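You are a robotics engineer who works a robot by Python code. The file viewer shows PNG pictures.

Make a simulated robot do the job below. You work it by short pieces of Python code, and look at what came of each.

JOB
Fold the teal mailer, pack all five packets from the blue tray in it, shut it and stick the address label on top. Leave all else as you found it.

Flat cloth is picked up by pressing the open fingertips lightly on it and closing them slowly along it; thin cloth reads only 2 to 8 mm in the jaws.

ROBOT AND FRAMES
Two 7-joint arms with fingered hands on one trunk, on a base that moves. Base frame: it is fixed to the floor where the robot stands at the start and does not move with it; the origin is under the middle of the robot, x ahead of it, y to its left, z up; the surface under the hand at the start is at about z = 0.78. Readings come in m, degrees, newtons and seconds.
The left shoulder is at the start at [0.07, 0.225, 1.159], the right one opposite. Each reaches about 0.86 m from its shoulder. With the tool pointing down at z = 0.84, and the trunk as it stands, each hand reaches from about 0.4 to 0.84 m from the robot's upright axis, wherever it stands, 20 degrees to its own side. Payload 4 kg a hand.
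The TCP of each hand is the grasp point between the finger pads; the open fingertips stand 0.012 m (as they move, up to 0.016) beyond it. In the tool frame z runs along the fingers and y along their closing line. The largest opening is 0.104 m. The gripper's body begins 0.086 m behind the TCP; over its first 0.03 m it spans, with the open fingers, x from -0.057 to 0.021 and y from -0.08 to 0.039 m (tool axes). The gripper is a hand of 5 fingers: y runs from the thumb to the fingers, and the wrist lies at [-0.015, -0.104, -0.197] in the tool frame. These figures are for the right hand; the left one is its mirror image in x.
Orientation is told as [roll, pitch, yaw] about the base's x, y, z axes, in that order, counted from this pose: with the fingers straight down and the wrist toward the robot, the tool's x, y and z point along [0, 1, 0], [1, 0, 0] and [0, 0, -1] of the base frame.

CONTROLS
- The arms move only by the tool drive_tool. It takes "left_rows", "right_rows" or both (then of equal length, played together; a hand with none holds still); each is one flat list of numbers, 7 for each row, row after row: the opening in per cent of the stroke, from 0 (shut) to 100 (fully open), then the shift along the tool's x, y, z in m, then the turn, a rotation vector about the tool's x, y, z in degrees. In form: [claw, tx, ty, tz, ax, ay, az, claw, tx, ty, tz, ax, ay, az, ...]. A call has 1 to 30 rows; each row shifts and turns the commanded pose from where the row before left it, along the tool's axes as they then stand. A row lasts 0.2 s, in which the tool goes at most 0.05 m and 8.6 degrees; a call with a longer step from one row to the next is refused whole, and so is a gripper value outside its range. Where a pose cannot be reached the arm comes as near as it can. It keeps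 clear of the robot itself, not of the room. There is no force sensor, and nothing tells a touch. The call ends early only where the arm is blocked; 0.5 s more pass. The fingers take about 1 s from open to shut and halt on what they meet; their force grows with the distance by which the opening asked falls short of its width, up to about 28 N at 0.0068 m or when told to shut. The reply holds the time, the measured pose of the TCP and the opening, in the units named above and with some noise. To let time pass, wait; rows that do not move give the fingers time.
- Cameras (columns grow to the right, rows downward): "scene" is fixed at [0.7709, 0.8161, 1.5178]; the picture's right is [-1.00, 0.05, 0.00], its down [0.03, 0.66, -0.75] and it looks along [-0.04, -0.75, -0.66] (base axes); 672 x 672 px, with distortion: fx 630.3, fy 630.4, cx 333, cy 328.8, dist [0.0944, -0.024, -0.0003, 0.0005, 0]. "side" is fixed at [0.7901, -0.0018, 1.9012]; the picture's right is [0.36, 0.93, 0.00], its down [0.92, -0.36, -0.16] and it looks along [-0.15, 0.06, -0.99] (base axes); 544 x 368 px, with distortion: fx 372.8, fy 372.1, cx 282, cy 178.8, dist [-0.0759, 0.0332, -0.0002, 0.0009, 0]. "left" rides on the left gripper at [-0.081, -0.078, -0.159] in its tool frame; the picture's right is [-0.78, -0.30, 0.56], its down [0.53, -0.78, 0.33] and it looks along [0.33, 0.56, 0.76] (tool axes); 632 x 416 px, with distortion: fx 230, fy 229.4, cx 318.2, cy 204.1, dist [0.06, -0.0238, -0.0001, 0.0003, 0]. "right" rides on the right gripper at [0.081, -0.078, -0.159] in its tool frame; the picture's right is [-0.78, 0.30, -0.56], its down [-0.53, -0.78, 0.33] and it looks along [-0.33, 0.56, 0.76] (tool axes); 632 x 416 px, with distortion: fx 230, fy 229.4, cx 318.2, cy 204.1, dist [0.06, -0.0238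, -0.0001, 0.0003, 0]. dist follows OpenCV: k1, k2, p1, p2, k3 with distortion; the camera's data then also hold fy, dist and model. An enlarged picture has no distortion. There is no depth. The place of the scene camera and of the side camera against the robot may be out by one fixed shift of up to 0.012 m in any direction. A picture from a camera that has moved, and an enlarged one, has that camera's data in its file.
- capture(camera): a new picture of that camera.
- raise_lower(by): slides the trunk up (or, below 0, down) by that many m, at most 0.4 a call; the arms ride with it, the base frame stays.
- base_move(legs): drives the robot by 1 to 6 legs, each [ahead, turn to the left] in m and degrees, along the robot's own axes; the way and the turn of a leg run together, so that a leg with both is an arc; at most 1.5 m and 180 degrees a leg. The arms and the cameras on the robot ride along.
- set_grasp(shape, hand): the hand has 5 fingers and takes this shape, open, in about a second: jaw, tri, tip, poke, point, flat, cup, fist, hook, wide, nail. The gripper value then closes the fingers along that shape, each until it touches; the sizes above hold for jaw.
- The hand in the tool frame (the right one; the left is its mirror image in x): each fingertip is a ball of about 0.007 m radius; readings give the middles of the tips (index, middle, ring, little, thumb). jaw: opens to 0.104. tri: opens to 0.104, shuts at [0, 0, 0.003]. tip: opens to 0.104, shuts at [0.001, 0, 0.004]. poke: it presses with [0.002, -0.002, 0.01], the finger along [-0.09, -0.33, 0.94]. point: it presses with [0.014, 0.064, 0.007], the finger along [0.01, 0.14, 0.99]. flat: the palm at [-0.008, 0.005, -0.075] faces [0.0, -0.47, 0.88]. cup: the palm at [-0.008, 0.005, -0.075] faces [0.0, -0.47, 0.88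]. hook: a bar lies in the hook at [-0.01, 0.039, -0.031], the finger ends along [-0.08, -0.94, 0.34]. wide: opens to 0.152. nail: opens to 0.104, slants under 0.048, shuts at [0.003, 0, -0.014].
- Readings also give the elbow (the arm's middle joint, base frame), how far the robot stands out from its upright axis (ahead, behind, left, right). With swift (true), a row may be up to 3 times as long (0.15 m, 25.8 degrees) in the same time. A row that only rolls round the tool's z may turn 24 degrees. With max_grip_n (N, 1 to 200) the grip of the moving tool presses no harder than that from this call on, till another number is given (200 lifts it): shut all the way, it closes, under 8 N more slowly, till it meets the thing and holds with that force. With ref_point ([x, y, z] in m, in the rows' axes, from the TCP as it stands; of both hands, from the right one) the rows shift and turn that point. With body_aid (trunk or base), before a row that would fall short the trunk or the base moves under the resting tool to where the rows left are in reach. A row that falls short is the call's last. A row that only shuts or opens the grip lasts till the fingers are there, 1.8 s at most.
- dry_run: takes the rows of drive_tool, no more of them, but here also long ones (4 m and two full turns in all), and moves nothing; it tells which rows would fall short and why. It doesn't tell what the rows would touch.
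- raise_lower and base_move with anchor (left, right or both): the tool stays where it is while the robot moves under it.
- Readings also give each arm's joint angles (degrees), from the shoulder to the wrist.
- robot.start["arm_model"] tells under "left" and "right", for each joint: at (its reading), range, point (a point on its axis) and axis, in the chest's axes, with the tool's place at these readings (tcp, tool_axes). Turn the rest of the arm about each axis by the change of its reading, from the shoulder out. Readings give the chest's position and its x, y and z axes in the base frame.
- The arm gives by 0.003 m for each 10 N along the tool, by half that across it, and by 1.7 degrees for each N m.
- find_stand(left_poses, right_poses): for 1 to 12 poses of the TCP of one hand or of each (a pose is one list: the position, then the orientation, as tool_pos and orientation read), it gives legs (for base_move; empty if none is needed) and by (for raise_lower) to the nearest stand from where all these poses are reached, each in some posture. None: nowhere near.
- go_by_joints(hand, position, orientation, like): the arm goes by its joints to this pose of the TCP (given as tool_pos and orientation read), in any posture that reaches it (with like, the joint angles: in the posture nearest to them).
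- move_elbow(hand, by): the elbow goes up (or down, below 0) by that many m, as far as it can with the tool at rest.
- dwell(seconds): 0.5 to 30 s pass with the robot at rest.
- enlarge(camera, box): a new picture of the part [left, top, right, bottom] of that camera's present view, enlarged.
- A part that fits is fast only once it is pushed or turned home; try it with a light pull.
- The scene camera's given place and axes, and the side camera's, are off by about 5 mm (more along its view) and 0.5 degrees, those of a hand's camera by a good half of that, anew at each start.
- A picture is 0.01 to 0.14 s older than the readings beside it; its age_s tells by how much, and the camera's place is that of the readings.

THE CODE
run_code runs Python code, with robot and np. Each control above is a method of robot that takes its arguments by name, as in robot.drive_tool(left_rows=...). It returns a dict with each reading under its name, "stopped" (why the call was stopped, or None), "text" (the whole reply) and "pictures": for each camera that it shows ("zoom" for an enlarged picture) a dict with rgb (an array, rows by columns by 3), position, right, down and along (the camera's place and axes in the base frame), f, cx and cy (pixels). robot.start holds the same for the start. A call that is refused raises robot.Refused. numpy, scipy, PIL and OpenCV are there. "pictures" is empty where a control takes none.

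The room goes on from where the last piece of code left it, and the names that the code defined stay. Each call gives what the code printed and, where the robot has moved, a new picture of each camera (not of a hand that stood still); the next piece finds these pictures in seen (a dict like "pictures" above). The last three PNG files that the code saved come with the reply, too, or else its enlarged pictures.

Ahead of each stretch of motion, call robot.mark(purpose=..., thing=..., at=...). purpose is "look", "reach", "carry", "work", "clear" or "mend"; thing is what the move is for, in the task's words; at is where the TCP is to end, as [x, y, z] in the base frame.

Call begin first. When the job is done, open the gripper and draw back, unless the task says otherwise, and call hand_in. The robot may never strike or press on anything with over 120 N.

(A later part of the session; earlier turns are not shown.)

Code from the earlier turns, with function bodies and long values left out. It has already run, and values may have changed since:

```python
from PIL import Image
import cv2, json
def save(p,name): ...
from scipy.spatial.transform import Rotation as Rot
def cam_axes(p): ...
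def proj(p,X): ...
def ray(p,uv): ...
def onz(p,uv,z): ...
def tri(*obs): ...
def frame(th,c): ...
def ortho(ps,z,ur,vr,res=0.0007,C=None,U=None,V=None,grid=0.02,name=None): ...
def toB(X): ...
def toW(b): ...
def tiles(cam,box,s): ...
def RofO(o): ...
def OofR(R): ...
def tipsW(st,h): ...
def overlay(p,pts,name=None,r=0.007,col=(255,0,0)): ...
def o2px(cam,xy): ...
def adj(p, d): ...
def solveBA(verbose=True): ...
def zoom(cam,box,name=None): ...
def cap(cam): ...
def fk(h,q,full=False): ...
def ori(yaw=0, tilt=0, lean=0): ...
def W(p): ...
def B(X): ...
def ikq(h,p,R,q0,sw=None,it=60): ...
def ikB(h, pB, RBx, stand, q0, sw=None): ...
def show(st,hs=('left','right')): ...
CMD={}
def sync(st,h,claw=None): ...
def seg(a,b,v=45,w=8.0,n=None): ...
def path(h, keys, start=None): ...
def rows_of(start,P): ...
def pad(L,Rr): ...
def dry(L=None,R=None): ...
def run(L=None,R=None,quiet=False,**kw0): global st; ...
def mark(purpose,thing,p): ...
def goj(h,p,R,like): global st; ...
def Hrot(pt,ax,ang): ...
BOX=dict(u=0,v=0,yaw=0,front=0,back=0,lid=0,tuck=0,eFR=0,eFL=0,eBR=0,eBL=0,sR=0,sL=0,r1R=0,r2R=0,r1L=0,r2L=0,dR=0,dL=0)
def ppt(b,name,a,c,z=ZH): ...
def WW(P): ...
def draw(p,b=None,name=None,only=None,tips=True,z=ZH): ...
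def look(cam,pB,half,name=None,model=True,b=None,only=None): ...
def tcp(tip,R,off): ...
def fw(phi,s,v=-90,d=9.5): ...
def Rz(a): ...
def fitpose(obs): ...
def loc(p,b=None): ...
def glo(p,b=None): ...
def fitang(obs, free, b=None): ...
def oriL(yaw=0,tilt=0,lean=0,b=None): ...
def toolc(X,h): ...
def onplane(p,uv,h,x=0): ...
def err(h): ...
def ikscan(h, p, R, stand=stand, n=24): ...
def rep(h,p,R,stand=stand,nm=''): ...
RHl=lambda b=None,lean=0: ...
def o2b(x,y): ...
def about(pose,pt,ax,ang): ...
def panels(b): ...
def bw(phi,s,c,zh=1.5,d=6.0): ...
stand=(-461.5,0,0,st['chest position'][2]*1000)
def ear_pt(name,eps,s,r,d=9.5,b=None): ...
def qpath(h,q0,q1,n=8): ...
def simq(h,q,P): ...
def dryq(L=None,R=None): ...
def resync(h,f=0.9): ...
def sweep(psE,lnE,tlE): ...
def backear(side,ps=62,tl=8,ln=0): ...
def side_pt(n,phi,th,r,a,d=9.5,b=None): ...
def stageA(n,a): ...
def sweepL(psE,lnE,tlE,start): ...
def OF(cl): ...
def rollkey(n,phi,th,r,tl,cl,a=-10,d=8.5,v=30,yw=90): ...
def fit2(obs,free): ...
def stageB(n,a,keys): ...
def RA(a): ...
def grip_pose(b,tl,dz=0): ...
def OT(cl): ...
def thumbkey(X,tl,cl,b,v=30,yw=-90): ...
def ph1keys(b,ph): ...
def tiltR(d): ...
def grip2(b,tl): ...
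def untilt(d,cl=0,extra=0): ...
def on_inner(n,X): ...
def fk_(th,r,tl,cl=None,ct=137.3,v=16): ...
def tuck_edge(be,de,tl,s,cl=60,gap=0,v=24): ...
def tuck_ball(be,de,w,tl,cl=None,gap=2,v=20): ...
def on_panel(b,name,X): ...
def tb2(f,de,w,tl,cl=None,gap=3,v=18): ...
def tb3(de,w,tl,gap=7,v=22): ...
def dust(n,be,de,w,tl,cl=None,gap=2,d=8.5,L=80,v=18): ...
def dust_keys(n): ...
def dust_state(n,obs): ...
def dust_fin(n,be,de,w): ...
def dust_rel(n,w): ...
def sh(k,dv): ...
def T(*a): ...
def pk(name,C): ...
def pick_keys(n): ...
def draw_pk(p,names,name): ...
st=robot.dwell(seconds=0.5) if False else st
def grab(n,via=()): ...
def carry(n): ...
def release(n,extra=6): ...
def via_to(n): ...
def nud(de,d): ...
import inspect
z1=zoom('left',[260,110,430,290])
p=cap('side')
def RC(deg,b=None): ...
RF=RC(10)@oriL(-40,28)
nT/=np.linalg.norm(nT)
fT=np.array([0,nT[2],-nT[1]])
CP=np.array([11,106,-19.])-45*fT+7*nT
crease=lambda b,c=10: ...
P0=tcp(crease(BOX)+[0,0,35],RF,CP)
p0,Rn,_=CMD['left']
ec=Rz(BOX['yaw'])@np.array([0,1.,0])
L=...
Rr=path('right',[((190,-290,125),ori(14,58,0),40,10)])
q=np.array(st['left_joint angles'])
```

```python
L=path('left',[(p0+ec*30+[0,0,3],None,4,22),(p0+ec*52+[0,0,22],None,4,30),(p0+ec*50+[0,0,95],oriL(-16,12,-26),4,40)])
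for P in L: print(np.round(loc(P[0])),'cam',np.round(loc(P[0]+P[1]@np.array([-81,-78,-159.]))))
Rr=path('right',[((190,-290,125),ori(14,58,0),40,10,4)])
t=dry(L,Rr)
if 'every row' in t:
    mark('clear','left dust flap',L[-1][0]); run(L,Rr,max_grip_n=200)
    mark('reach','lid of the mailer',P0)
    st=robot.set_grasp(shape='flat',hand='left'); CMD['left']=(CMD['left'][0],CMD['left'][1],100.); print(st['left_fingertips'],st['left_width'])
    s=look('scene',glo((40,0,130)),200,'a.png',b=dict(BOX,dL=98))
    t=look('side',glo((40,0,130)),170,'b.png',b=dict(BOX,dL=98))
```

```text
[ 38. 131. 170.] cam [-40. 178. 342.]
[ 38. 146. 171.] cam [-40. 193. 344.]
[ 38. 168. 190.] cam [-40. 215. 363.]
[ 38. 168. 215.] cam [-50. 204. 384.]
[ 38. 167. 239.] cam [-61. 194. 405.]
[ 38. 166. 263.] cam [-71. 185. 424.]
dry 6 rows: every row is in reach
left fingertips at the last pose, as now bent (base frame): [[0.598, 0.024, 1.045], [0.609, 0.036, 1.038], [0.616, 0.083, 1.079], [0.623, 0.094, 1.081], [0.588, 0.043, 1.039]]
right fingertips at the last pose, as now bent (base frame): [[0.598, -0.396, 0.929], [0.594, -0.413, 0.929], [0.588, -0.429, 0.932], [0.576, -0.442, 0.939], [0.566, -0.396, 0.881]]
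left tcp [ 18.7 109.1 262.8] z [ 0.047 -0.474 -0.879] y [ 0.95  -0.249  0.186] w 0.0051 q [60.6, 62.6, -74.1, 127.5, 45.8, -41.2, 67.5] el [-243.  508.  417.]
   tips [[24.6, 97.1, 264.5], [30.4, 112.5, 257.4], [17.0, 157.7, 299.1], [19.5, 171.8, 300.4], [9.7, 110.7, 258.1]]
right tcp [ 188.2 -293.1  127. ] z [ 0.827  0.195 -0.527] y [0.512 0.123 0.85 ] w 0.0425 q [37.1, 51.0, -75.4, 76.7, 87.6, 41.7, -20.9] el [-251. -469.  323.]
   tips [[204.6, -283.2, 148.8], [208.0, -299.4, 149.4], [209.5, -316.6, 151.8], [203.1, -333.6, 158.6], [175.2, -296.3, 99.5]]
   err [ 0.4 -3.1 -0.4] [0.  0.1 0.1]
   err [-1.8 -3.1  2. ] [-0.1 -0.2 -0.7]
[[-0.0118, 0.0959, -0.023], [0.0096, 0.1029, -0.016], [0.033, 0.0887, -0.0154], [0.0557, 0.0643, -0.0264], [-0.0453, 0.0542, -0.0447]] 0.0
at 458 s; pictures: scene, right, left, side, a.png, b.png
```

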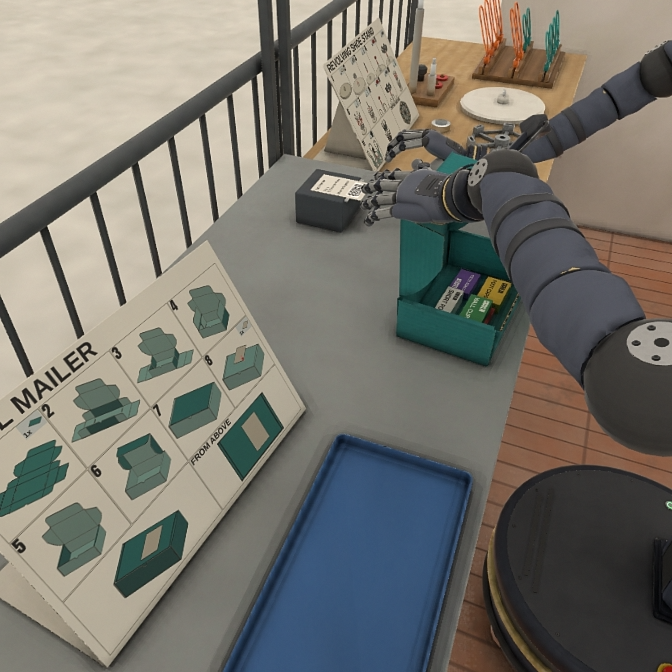

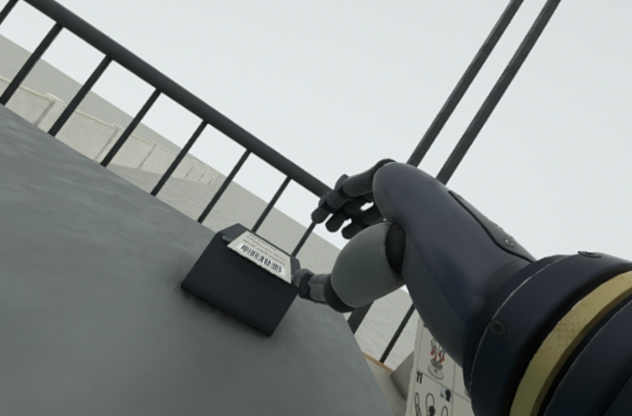

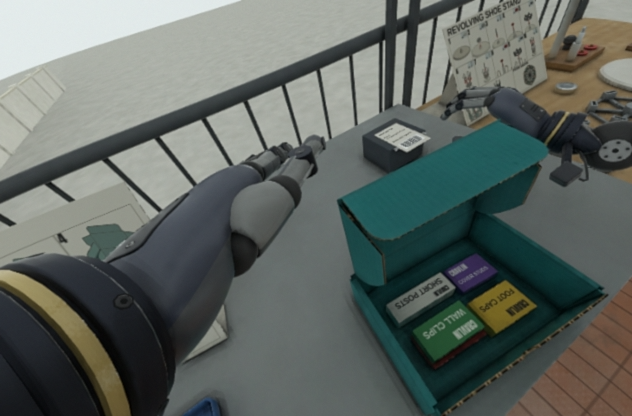

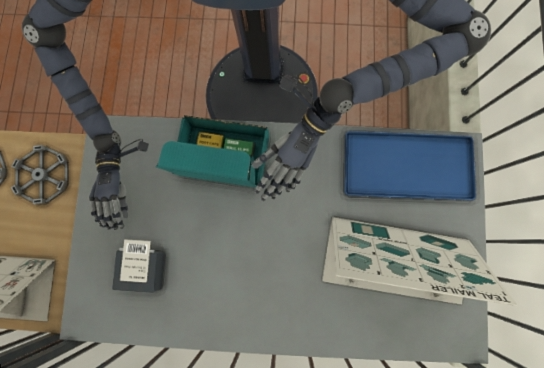

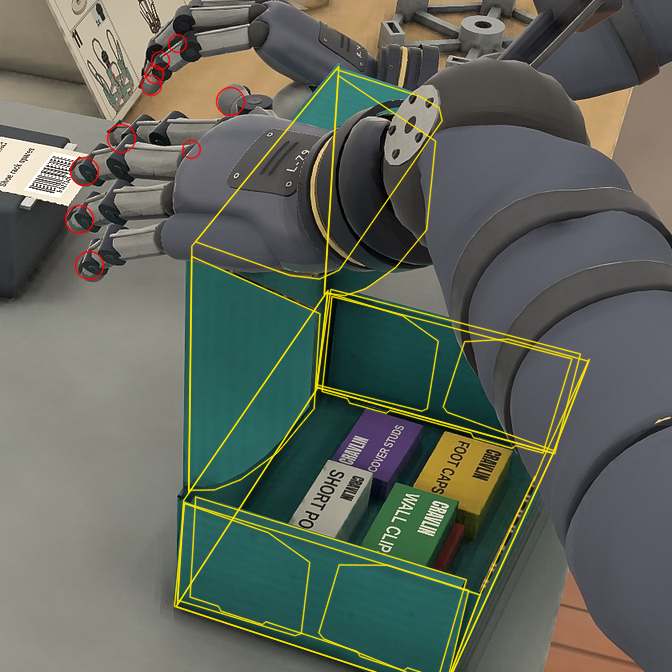

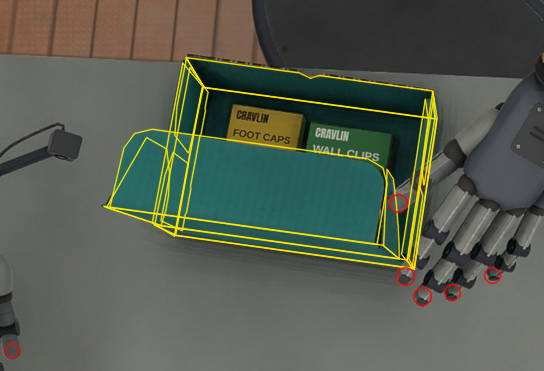

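```python
z1=zoom('left',[325,110,625,307]); draw(z1,dict(BOX,dL=98),'a.png')
z2=zoom('left',[325,180,475,279]); draw(z2,dict(BOX,dL=98),'b.png')
z3=zoom('left',[400,280,632,416]); draw(z3,dict(BOX,dL=98),'c.png')
```

```text
at 458 s; pictures: a.png, b.png, c.png
```

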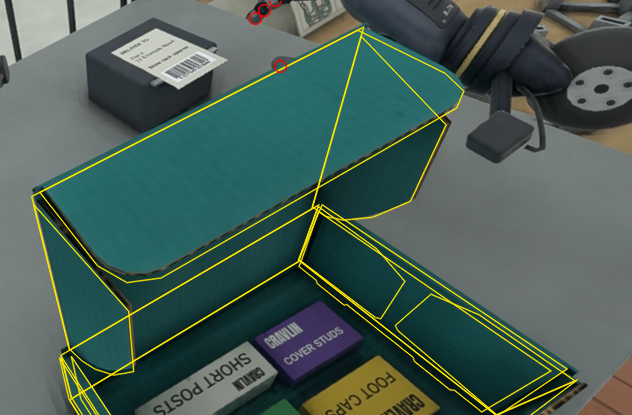

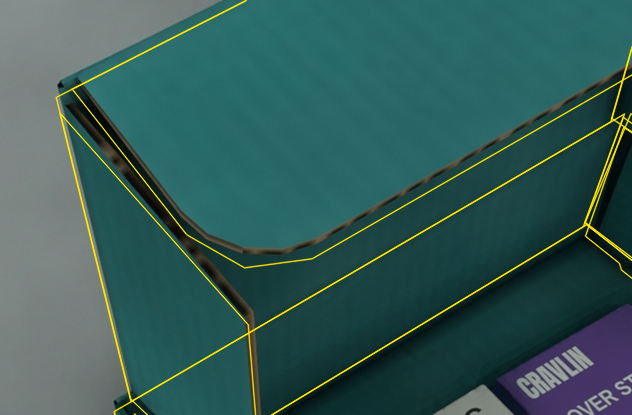

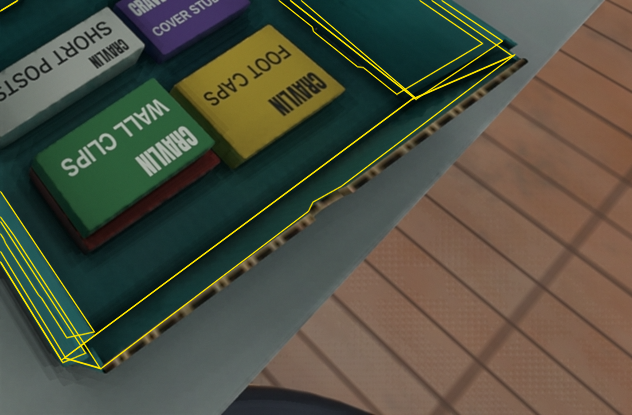

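```python
BOX['dL']=98
p0,Rn,_=CMD['left']
P0=tcp(crease(BOX)+[0,0,22],RF,CP)
L=path('left',[((p0+P0)/2+[0,0,14],RC(5)@oriL(-28,21,-12),100,40),(P0,RF,100,35)])
tips=np.array(st['left_fingertips'])*1000
for P in L: print(np.round(loc(P[0])),'thumb',np.round(loc(P[0]+P[1]@tips[4])),'idx',np.round(loc(P[0]+P[1]@tips[0])),'heel',np.round(loc(P[0]+P[1]@np.array([0,-52,-100.]))),'cam',np.round(loc(P[0]+P[1]@np.array([-81,-78,-159.]))))
t=dry(L)
if 'every row' in t:
    run(L); print(st['left_fingertips'])
    for X in tipsW(st,'left'): print(np.round(loc(B(X)),1))
    s=look('scene',glo((40,0,180)),150,'a.png')
```

```text
[ 41. 132. 257.] thumb [ 70.  95. 326.] idx [123. 104. 304.] heel [-19. 186. 335.] cam [-78. 147. 411.]
[ 44.  97. 250.] thumb [ 65.  53. 318.] idx [120.  59. 301.] heel [-17. 150. 329.] cam [-84. 110. 397.]
[ 46.  74. 237.] thumb [ 61.  26. 304.] idx [117.  29. 290.] heel [-15. 129. 314.] cam [-87.  92. 378.]
[ 48.  50. 223.] thumb [ 57.   0. 290.] idx [114.  -0. 278.] heel [-12. 108. 300.] cam [-90.  74. 359.]
[ 50.  27. 210.] thumb [ 53. -25. 275.] idx [109. -29. 266.] heel [ -9.  87. 285.] cam [-92.  57. 340.]
dry 5 rows: every row is in reach
left fingertips at the last pose, as now bent (base frame): [[0.564, -0.168, 1.046], [0.587, -0.169, 1.039], [0.603, -0.149, 1.032], [0.615, -0.116, 1.031], [0.517, -0.136, 1.056]]
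left tcp [ 23.5 -29.6 209.3] z [ 0.175 -0.313 -0.934] y [ 0.704 -0.623  0.34 ] w 0.0962 q [59.8, 37.0, -83.1, 117.1, 25.5, -43.8, 54.6] el [-155.  410.  362.]
   tips [[79.0, -90.1, 266.7], [102.2, -82.0, 262.9], [111.5, -58.8, 261.2], [108.3, -25.5, 262.7], [26.6, -79.2, 277.1]]
   err [ 3.  -1.9 -0.4] [ 0.2  0.2 -0.1]
[[-0.0116, 0.0963, -0.025], [0.0106, 0.1063, -0.0199], [0.0339, 0.0978, -0.024], [0.0554, 0.0753, -0.0364], [-0.041, 0.0561, -0.0473]]
[112.7 -31.  266.7]
[135.3 -21.2 262.9]
[142.9   2.7 261.2]
[137.3  35.7 262.7]
[ 59.6 -23.9 277.1]
at 459 s; pictures: scene, left, side, a.png
```

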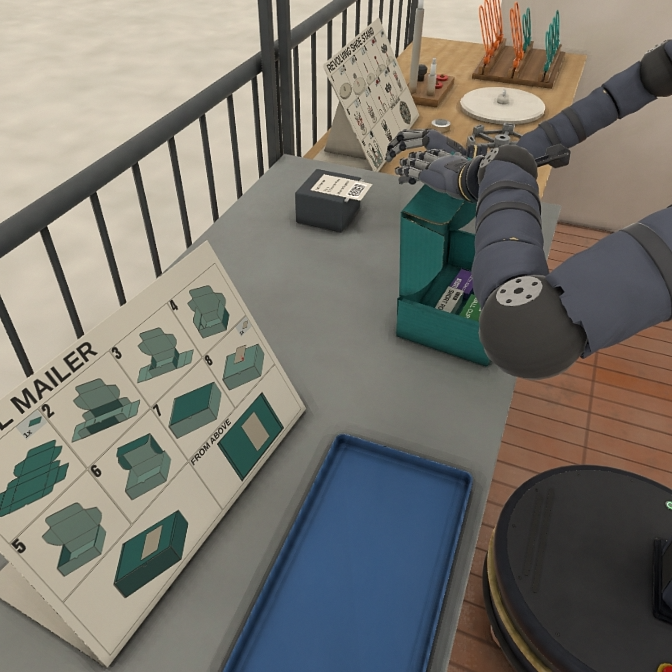

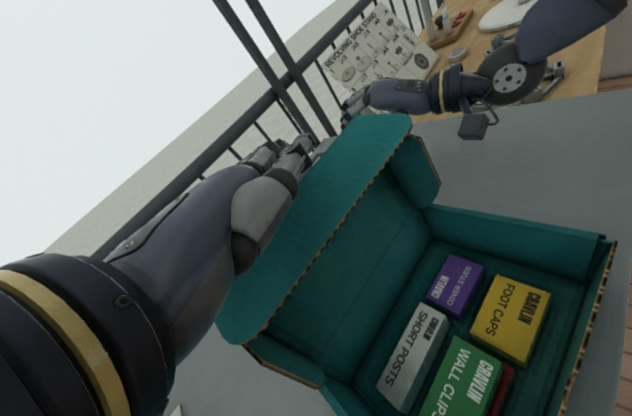

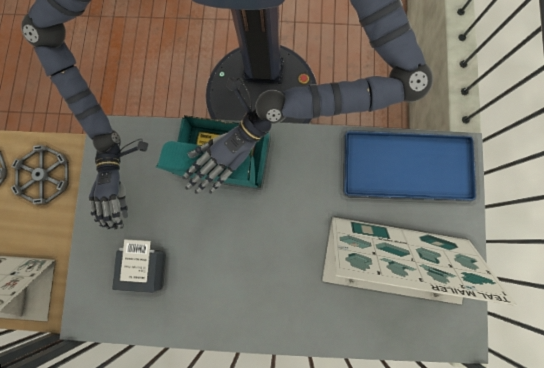

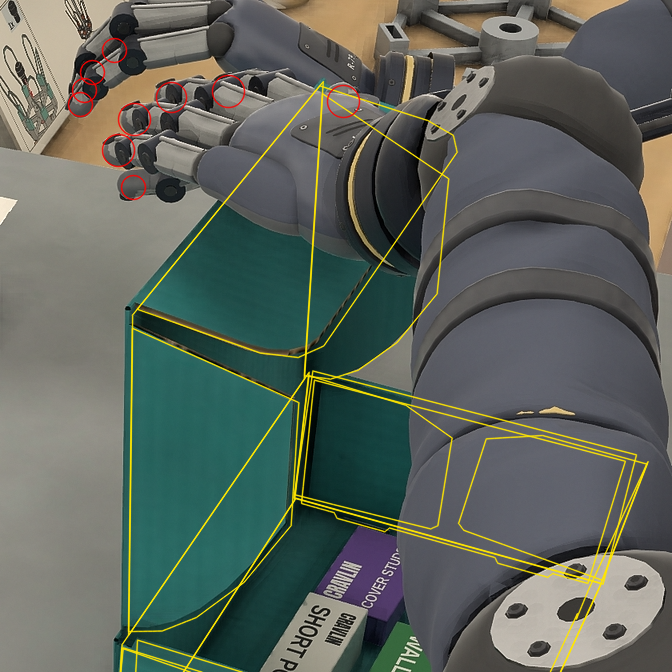

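```python
bias=np.array([2.5,-1.5,0])
def lidp(lam,press=3.5,back=None,v=22):
    b=dict(BOX,lid=lam)
    if back is not None: b['back']=back
    return (tcp(crease(b)-[0,0,press],RF,CP)-bias,RF,100,v)
keys=[lidp(-2.5,0,v=20)[:3]+(20,),lidp(0,3.5,v=6),lidp(4,3.5,v=14)]+[lidp(l) for l in (10,17,24,31,37,42)]
L=path('left',keys)
print(len(L)); t=dry(L)
if 'every row' in t:
    mark('work','lid of the mailer',L[-1][0]); run(L); print(st['left_fingertips'])
    bb=dict(BOX,lid=42)
    s=look('scene',glo((0,0,120)),170,'a.png',b=bb)
    t=look('side',glo((0,0,120)),170,'b.png',b=bb)
    l=cap('left'); draw(l,bb,'c.png')
```

```text
11
dry 11 rows: every row is in reach
left fingertips at the last pose, as now bent (base frame): [[0.461, -0.109, 0.986], [0.486, -0.112, 0.982], [0.504, -0.095, 0.981], [0.515, -0.063, 0.981], [0.419, -0.077, 0.996]]
left tcp [-95.5 -20.2 149.9] z [ 0.187 -0.327 -0.926] y [ 0.704 -0.614  0.358] w 0.0 q [40.4, 41.3, -85.9, 130.7, -1.7, -50.1, 63.7] el [-221.  432.  300.]
   tips [[-40.5, -79.9, 209.6], [-17.2, -71.3, 205.2], [-8.0, -48.0, 203.3], [-11.4, -14.7, 204.2], [-93.0, -68.6, 218.6]]
   err [ 2.1 -2.4  2.3] [-0.7 -0.5  0.2]
[[-0.0121, 0.0967, -0.0255], [0.0106, 0.1063, -0.0199], [0.0339, 0.0978, -0.024], [0.0554, 0.0753, -0.0364], [-0.041, 0.0561, -0.0473]]
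at 462 s; pictures: scene, left, side, a.png, b.png, c.png
```

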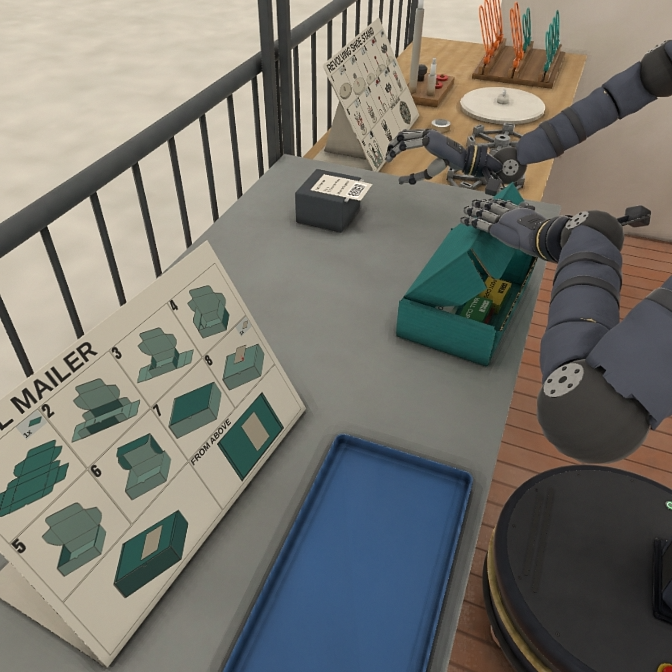

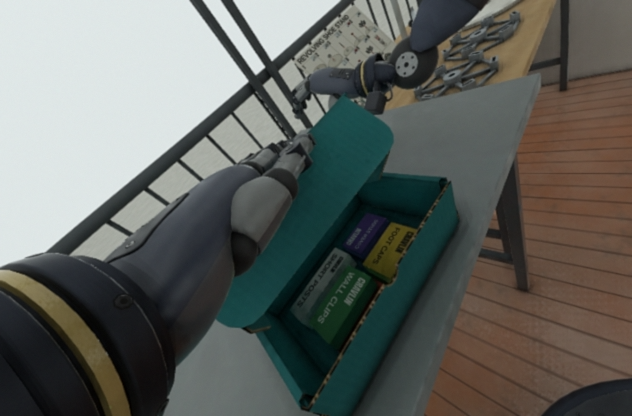

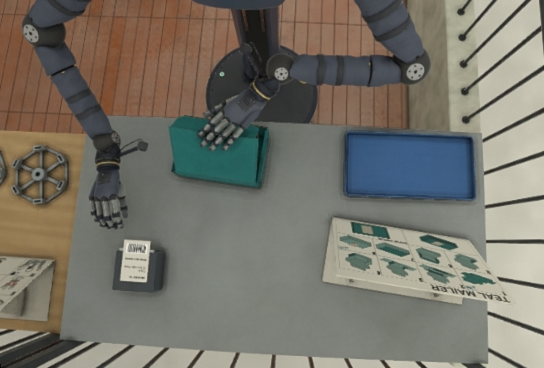

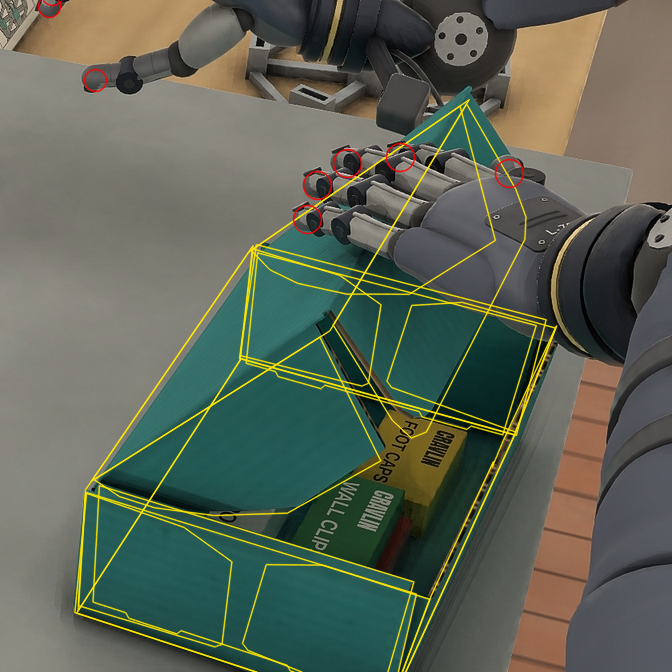

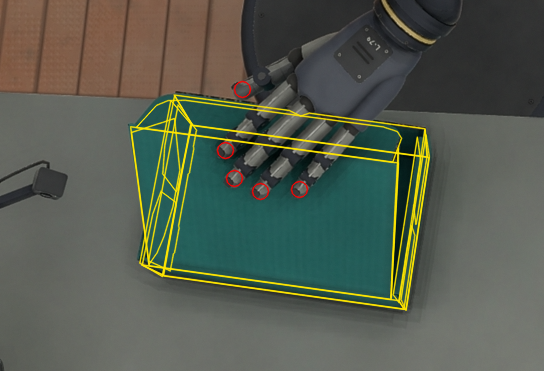

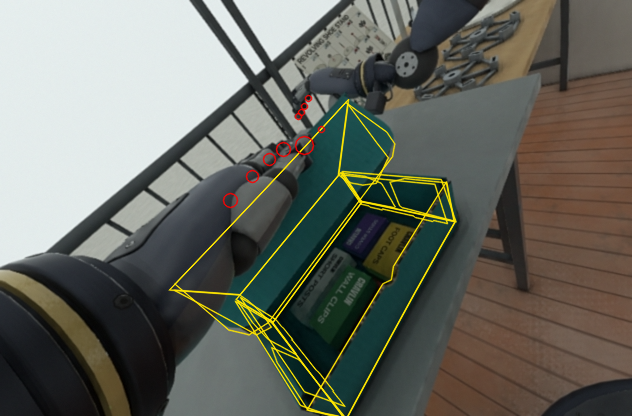

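```python
L=path('left',[lidp(l) for l in (49,56,61,64)])
print(len(L)); t=dry(L)
if 'every row' in t:
    mark('work','lid of the mailer',L[-1][0]); run(L)
    bb=dict(BOX,lid=62)
    s=look('scene',glo((-20,60,90)),120,'a.png',b=bb)
    t=look('side',glo((0,0,100)),130,'b.png',b=bb)
    l=look('left',glo((-80,0,90)),130,'c.png',b=bb,only=['tuck','front'])
```

```text
4
dry 4 rows: every row is in reach
left fingertips at the last pose, as now bent (base frame): [[0.427, -0.091, 0.937], [0.452, -0.093, 0.935], [0.47, -0.076, 0.933], [0.481, -0.044, 0.934], [0.385, -0.058, 0.948]]
left tcp [-134.2  -16.5   99.7] z [ 0.18  -0.317 -0.931] y [ 0.706 -0.618  0.347] w 0.0958 q [30.0, 41.6, -87.4, 128.2, -14.1, -47.2, 65.7] el [-262.  431.  272.]
   tips [[-78.3, -76.6, 157.0], [-55.5, -68.2, 153.9], [-46.3, -44.9, 152.2], [-49.7, -11.6, 153.5], [-131.2, -65.6, 167.8]]
   err [ 2.  -1.5 -0.5] [-0.1 -0.1  0.1]
at 463 s; pictures: scene, left, side, a.png, b.png, c.png
```

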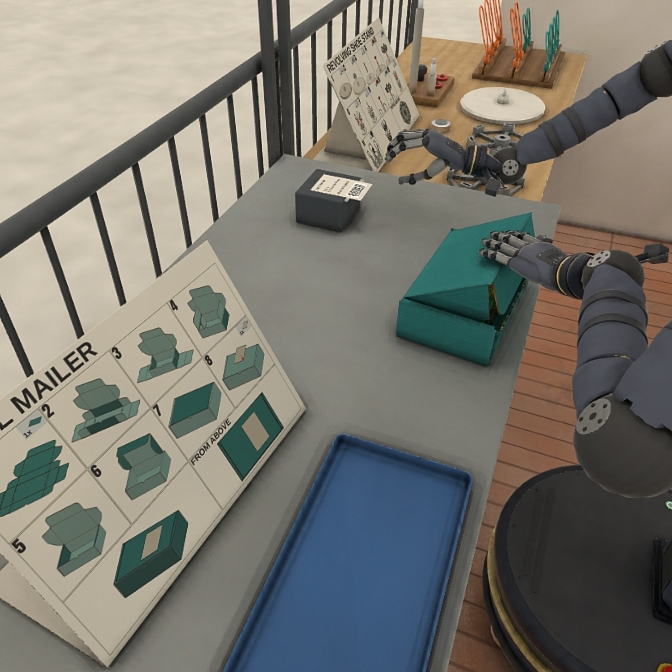

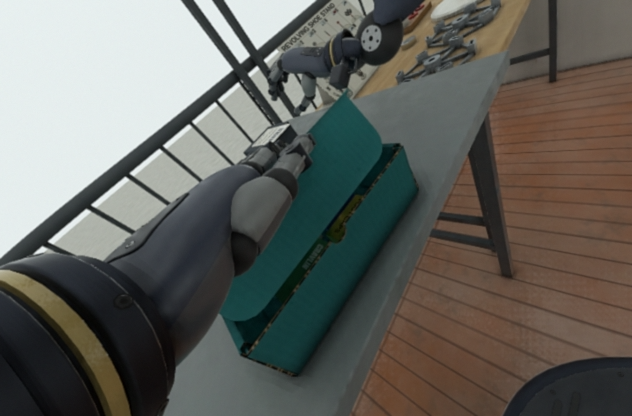

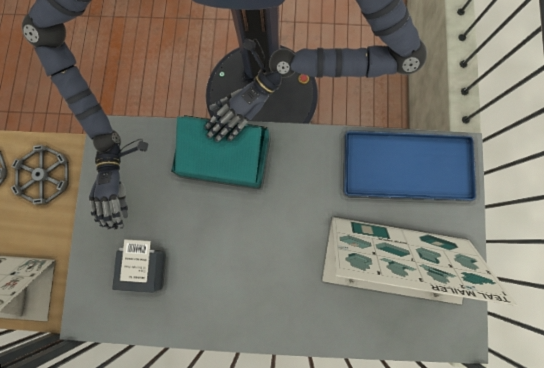

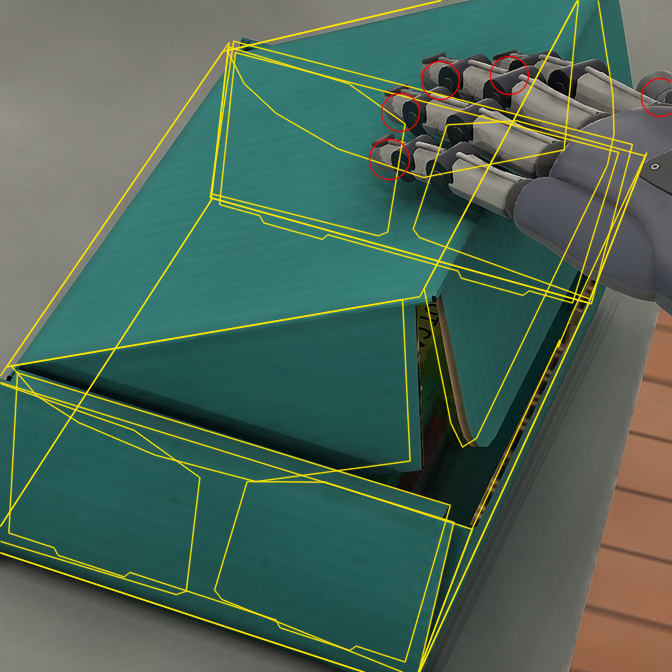

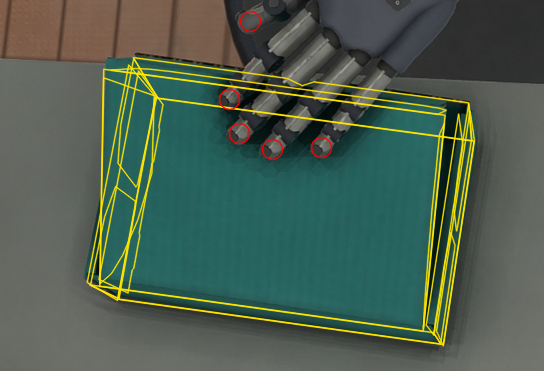

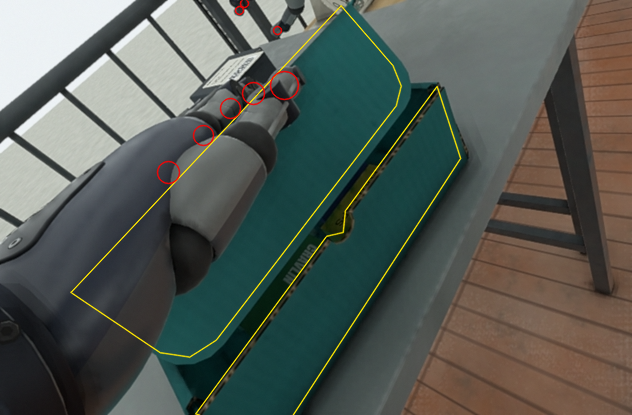

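```python
s1=look('scene',glo((-75,105,105)),55,'a.png',model=False)
l1=look('left',glo((-80,-100,100)),60,'b.png',model=False)
l2=look('left',glo((-80,100,90)),60,'c.png',model=False)
```

```text
at 463 s; pictures: a.png, b.png, c.png
```

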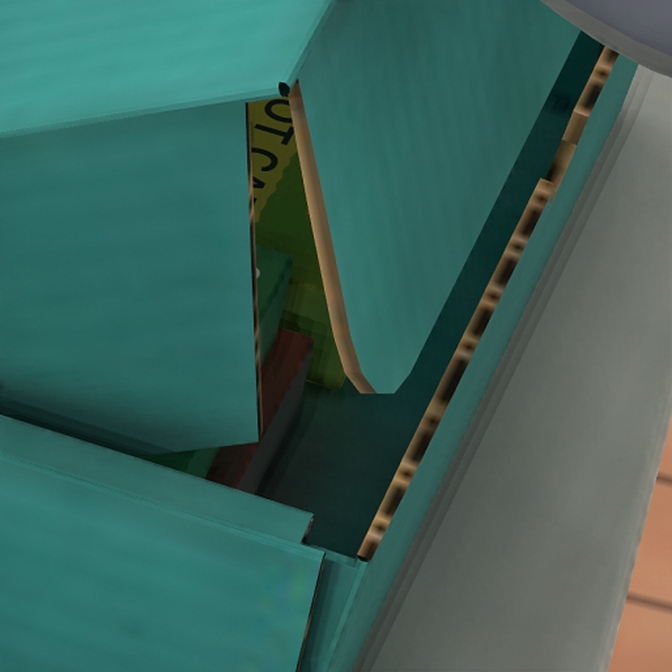

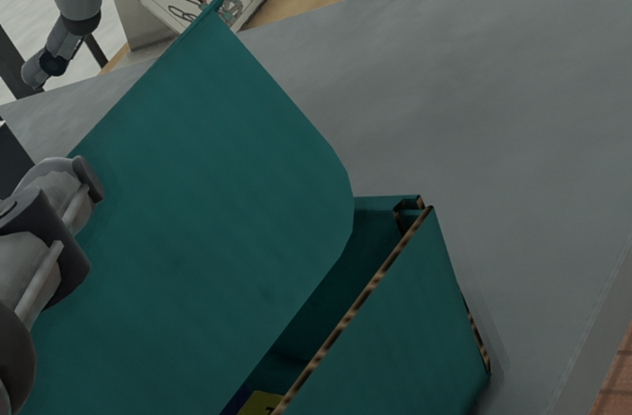

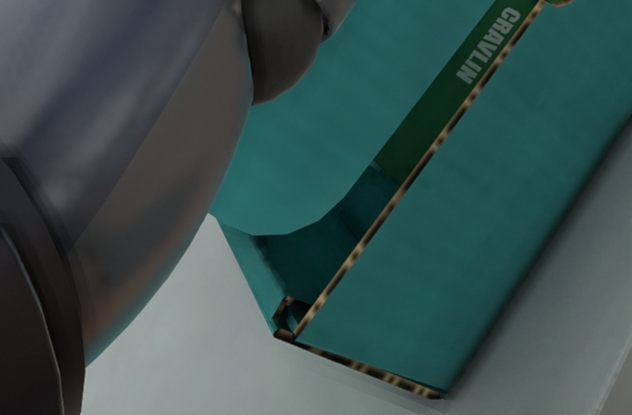

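```python
for nm,a,b in [('tuck 392,93',(394,393),(321,220)),('tuck 386,107',(376,393),(287,234)),('wall top inner L',(357,556),(296,338)),('wall top outer L',(370,561),(299,343))]:
    print(nm,np.round(loc(T((s1,a),(l2,b))),1))
obs=[(s1,(394,393),'tuck',392,93,0),(s1,(376,393),'tuck',386,107,0),(s1,(299,80),'tuck',319,113,0),(l2,(321,220),'tuck',392,93,0),(l2,(287,234),'tuck',386,107,0),(l1,(352,231),'tuck',392,-93,0),(l1,(354,198),'tuck',386,-107,0),
     (s1,(357,556),'front',-159.5,125.5,3),(l1,(432,206),'front',-159.5,-125.5,0)]
r=fitang(obs,['back','lid','tuck','front','u','v'],dict(BOX,lid=60))
bb=dict(BOX,**r)
for lam in np.arange(r['lid'],r['lid']+12,2):
    b2=dict(bb,lid=lam); print(round(lam,1),np.round(loc(ppt(b2,'tuck',392,0,0),bb),1),np.round(loc(ppt(b2,'front',-159.5,0,3),bb),1))
```

```text
tuck 392,93 [-84.7  99.   91.5]
tuck 386,107 [-82.8 106.6  96.5]
wall top inner L [-88.9 125.9  77.6]
wall top outer L [-91.1 125.9  77.5]
{'back': np.float64(93.5), 'lid': np.float64(56.6), 'tuck': np.float64(98.3), 'front': np.float64(81.3), 'u': np.float64(-28.7), 'v': np.float64(-50.6)} res mm [ 4.2 -1.6  2.2  1.4 -0.1 -0.9  3.9 -4.7 -1.1  0.6 -4.3  4.7 -1.6  0.4  1.5  0.9 -1.9  0.3]
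56.6 [-89.5   0.   91.8] [-91.9  -0.   78.8]
58.6 [-89.8   0.   86. ] [-91.9  -0.   78.8]
60.6 [-89.9   0.   80.2] [-91.9  -0.   78.8]
62.6 [-89.8  -0.   74.4] [-91.9  -0.   78.8]
64.6 [-89.5   0.   68.6] [-91.9  -0.   78.8]
66.6 [-89.   -0.   62.8] [-91.9  -0.   78.8]
at 463 s; pictures: none, as the robot has not moved
```

```python
def lineaz(obs):
    # rays that meet a line along c: solve for (a,z)
    A=[];y=[]
    for p,uv in obs:
        o,v=ray(p,uv); o2=loc(B(o)); v2=loc(B(o+v))-o2
        n=np.array([v2[2],-v2[0]]); n/=np.linalg.norm(n); A.append(n); y.append(n@o2[[0,2]])
    x,res,_,_=np.linalg.lstsq(np.array(A),np.array(y),rcond=None); return np.round(x,1),np.round(np.array(A)@x-np.array(y),1)
print('tuck edge',lineaz([(s1,(412,370)),(s1,(500,203)),(s1,(580,35)),(l2,(375,161)),(l2,(494,0)),(l1,(222,414)),(l1,(300,302))]))
print('wall inner',lineaz([(s1,(357,556)),(s1,(541,178)),(s1,(605,45)),(l2,(296,338)),(l2,(538,0)),(l1,(273,414)),(l1,(426,207))]))
im=np.asarray(s1['rgb']).astype(np.uint8).copy()
for uv in [(412,370),(500,203),(580,35),(357,556),(541,178),(605,45)]: cv2.circle(im,uv,3,(255,0,0),1)
Image.fromarray(np.clip(im*1.5,0,255).astype(np.uint8)).save('a.png')
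```

```text
tuck edge (array([-85.5,  88.4]), array([ 1. , -0.4, -0.6, -0.2,  0.4, -0.8,  0.6]))
wall inner (array([-88.1,  74.9]), array([ 1. , -0.3, -0.7, -0.3,  1. , -0.2, -0.6]))
at 463 s; pictures: a.png
```

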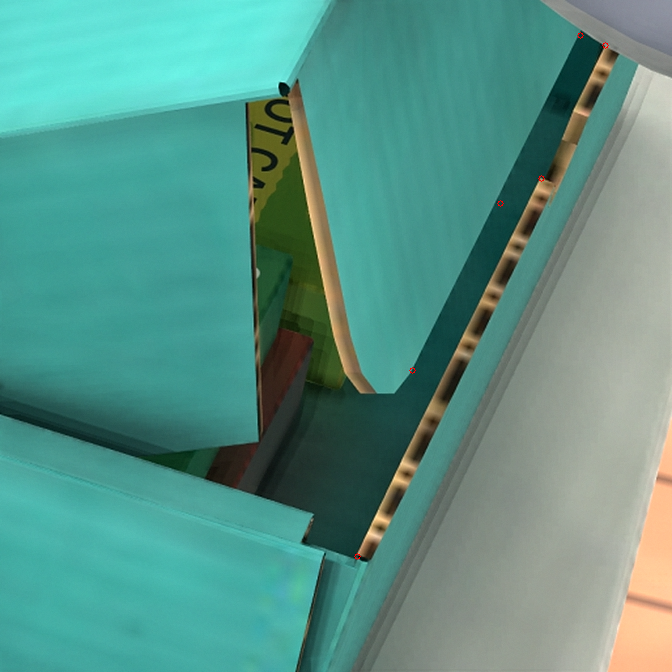

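```python
ea=Rz(BOX['yaw'])@np.array([1.,0,0])
def lidq(lam,da,v=10,press=3.5):
    k=lidp(lam,press); return (k[0]+ea*da,RF,100,v)
L=path('left',[lidq(66,3),lidq(69,3),lidq(73,3,12)])
print(len(L)); t=dry(L)
if 'every row' in t:
    mark('work','lid of the mailer',L[-1][0]); run(L)
    s1=look('scene',glo((-55,105,90)),75,'a.png',model=False)
    l=look('left',glo((-80,0,90)),130,'b.png',model=False)
```

```text
3
dry 3 rows: every row is in reach
left fingertips at the last pose, as now bent (base frame): [[0.422, -0.086, 0.914], [0.446, -0.09, 0.912], [0.464, -0.072, 0.91], [0.475, -0.04, 0.911], [0.379, -0.054, 0.925]]
left tcp [-141.8  -16.7   76.1] z [ 0.181 -0.321 -0.93 ] y [ 0.705 -0.617  0.35 ] w 0.0001 q [27.6, 41.3, -88.4, 125.2, -19.0, -44.8, 68.3] el [-271.  427.  266.]
   tips [[-86.6, -76.8, 133.6], [-63.2, -68.3, 130.6], [-54.0, -45.0, 128.8], [-57.3, -11.7, 130.0], [-139.0, -65.6, 144.4]]
   err [ 1.5 -2.3 -1. ] [-0.3 -0.1  0.1]
at 464 s; pictures: scene, left, side, a.png, b.png
```

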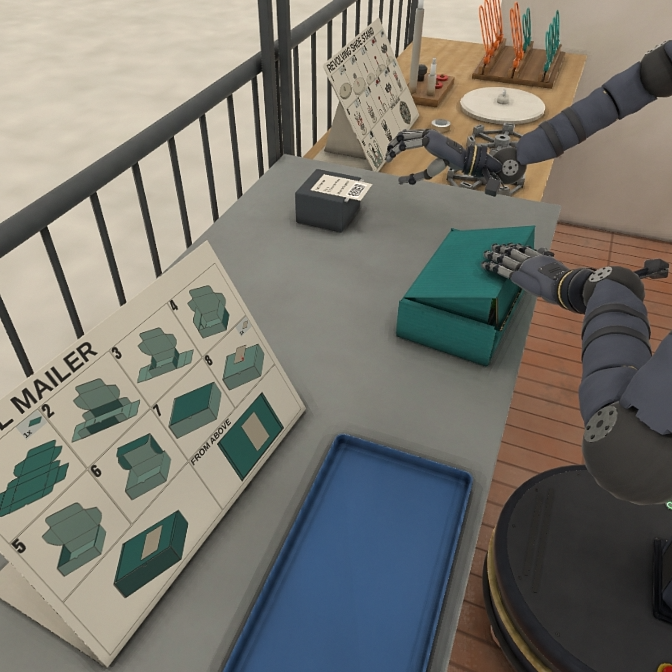

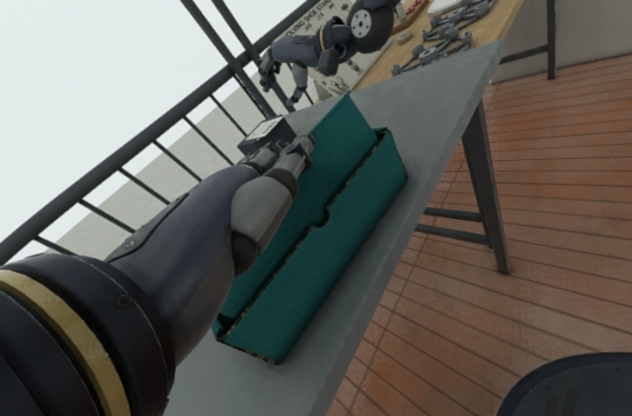

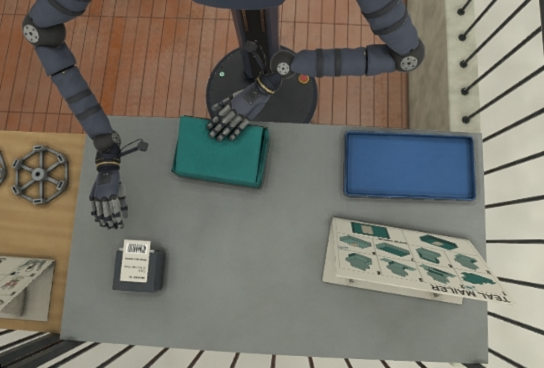

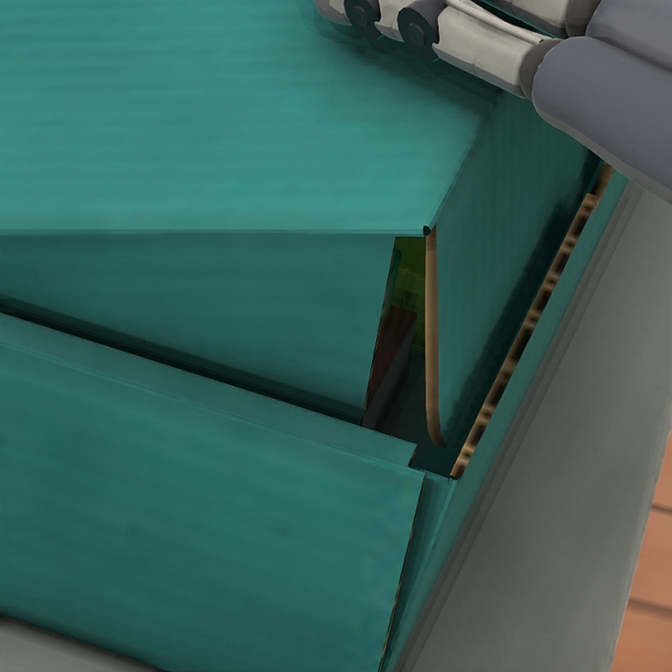

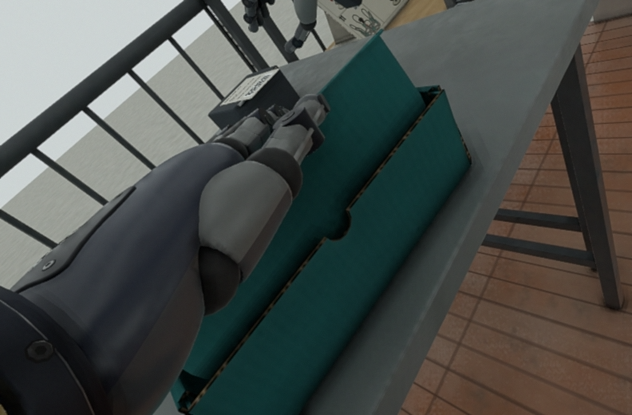

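```python
p0=CMD['left'][0]
L=path('left',[(p0-ea*3.5+[0,0,-16],RF,100,16),(p0-ea*5.5+[0,0,-30],RF,100,14),(p0-ea*6+[0,0,-38],RF,100,8),(p0-ea*6+[0,0,-42],RF,100,4)])
print(len(L)); t=dry(L)
if 'every row' in t:
    mark('work','lid of the mailer',L[-1][0]); run(L); print(st['left_fingertips'])
    s1=look('scene',glo((-30,105,70)),95,'a.png',model=False)
    l=look('left',glo((-80,0,70)),130,'b.png',model=False)
    t=look('side',glo((0,0,80)),110,'c.png',model=False)
```

```text
7
dry 7 rows: every row is in reach
left fingertips at the last pose, as now bent (base frame): [[0.416, -0.084, 0.872], [0.44, -0.087, 0.87], [0.458, -0.069, 0.868], [0.47, -0.037, 0.869], [0.373, -0.051, 0.883]]
left tcp [-147.2  -15.3   36.2] z [ 0.18  -0.321 -0.93 ] y [ 0.7   -0.622  0.35 ] w 0.0001 q [22.5, 40.0, -87.2, 118.3, -25.5, -39.5, 70.9] el [-291.  424.  251.]
   tips [[-92.0, -75.5, 92.9], [-69.4, -67.8, 91.0], [-61.0, -45.6, 90.6], [-62.8, -10.8, 90.2], [-144.8, -64.3, 104.4]]
   err [ 2.1 -1.3  1.1] [-0.3 -0.2 -0.3]
[[-0.0113, 0.096, -0.0235], [0.01, 0.1064, -0.0201], [0.0318, 0.0983, -0.0253], [0.0554, 0.0753, -0.0364], [-0.041, 0.0561, -0.0473]]
at 466 s; pictures: scene, left, side, a.png, b.png, c.png
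```

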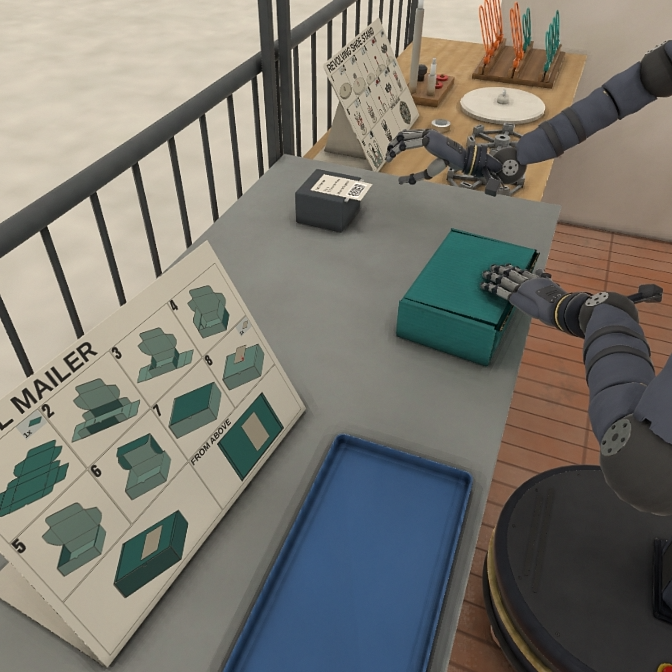

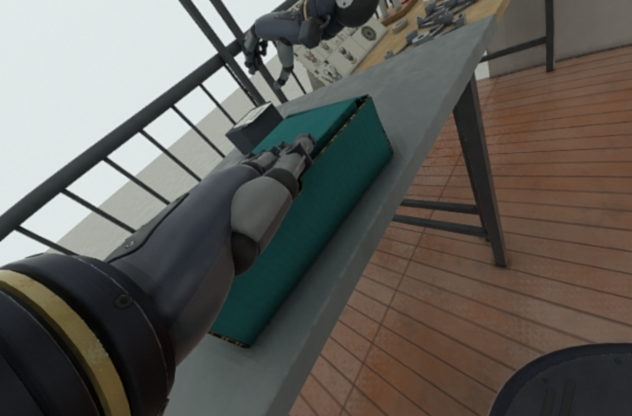

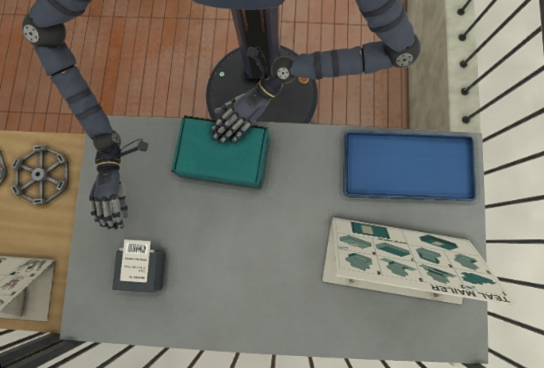

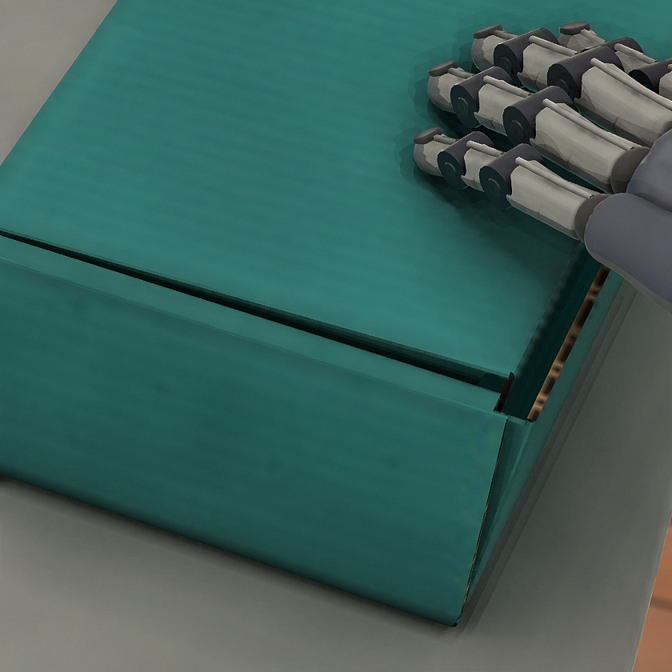

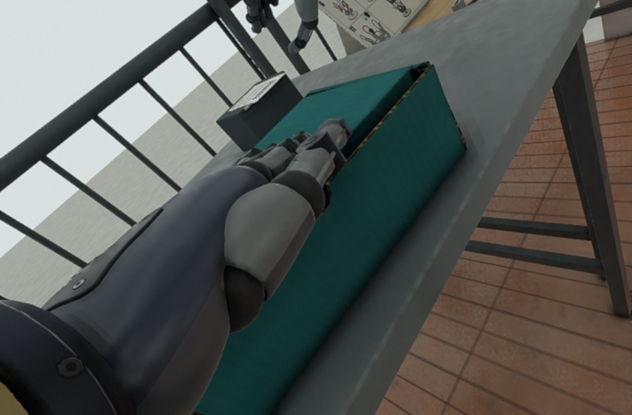

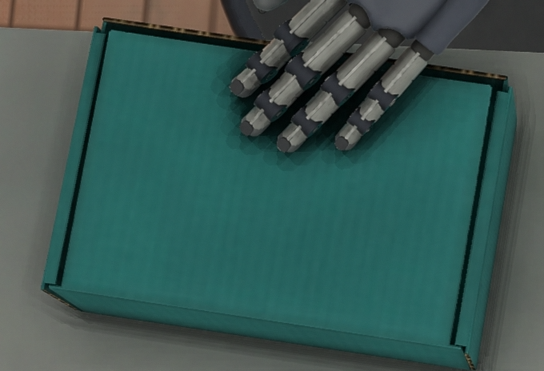

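```python
p0=CMD['left'][0]
L=path('left',[(p0+[0,0,-7],RF,100,3.5)])
mark('work','lid of the mailer',L[-1][0]); run(L); print(st['left_fingertips'])
s1=look('scene',glo((-30,105,70)),95,'a.png',model=False)
t=look('side',glo((0,0,80)),110,'c.png',model=False)
```

```text
left tcp [-146.1  -15.2   29.9] z [ 0.18  -0.321 -0.93 ] y [ 0.7   -0.622  0.35 ] w 0.0001 q [21.8, 39.7, -86.9, 117.1, -26.4, -38.6, 71.4] el [-292.  419.  253.]
   tips [[-91.4, -76.3, 88.3], [-67.7, -67.1, 83.5], [-58.4, -45.0, 82.7], [-61.6, -10.7, 83.9], [-143.6, -64.2, 98.1]]
   err [ 3.3 -1.2  1.8] [-0.3 -0.2 -0.3]
[[-0.0125, 0.0968, -0.0248], [0.011, 0.106, -0.0191], [0.0333, 0.0984, -0.0237], [0.0554, 0.0753, -0.0364], [-0.041, 0.0561, -0.0473]]
at 467 s; pictures: scene, left, side, a.png, c.png
```

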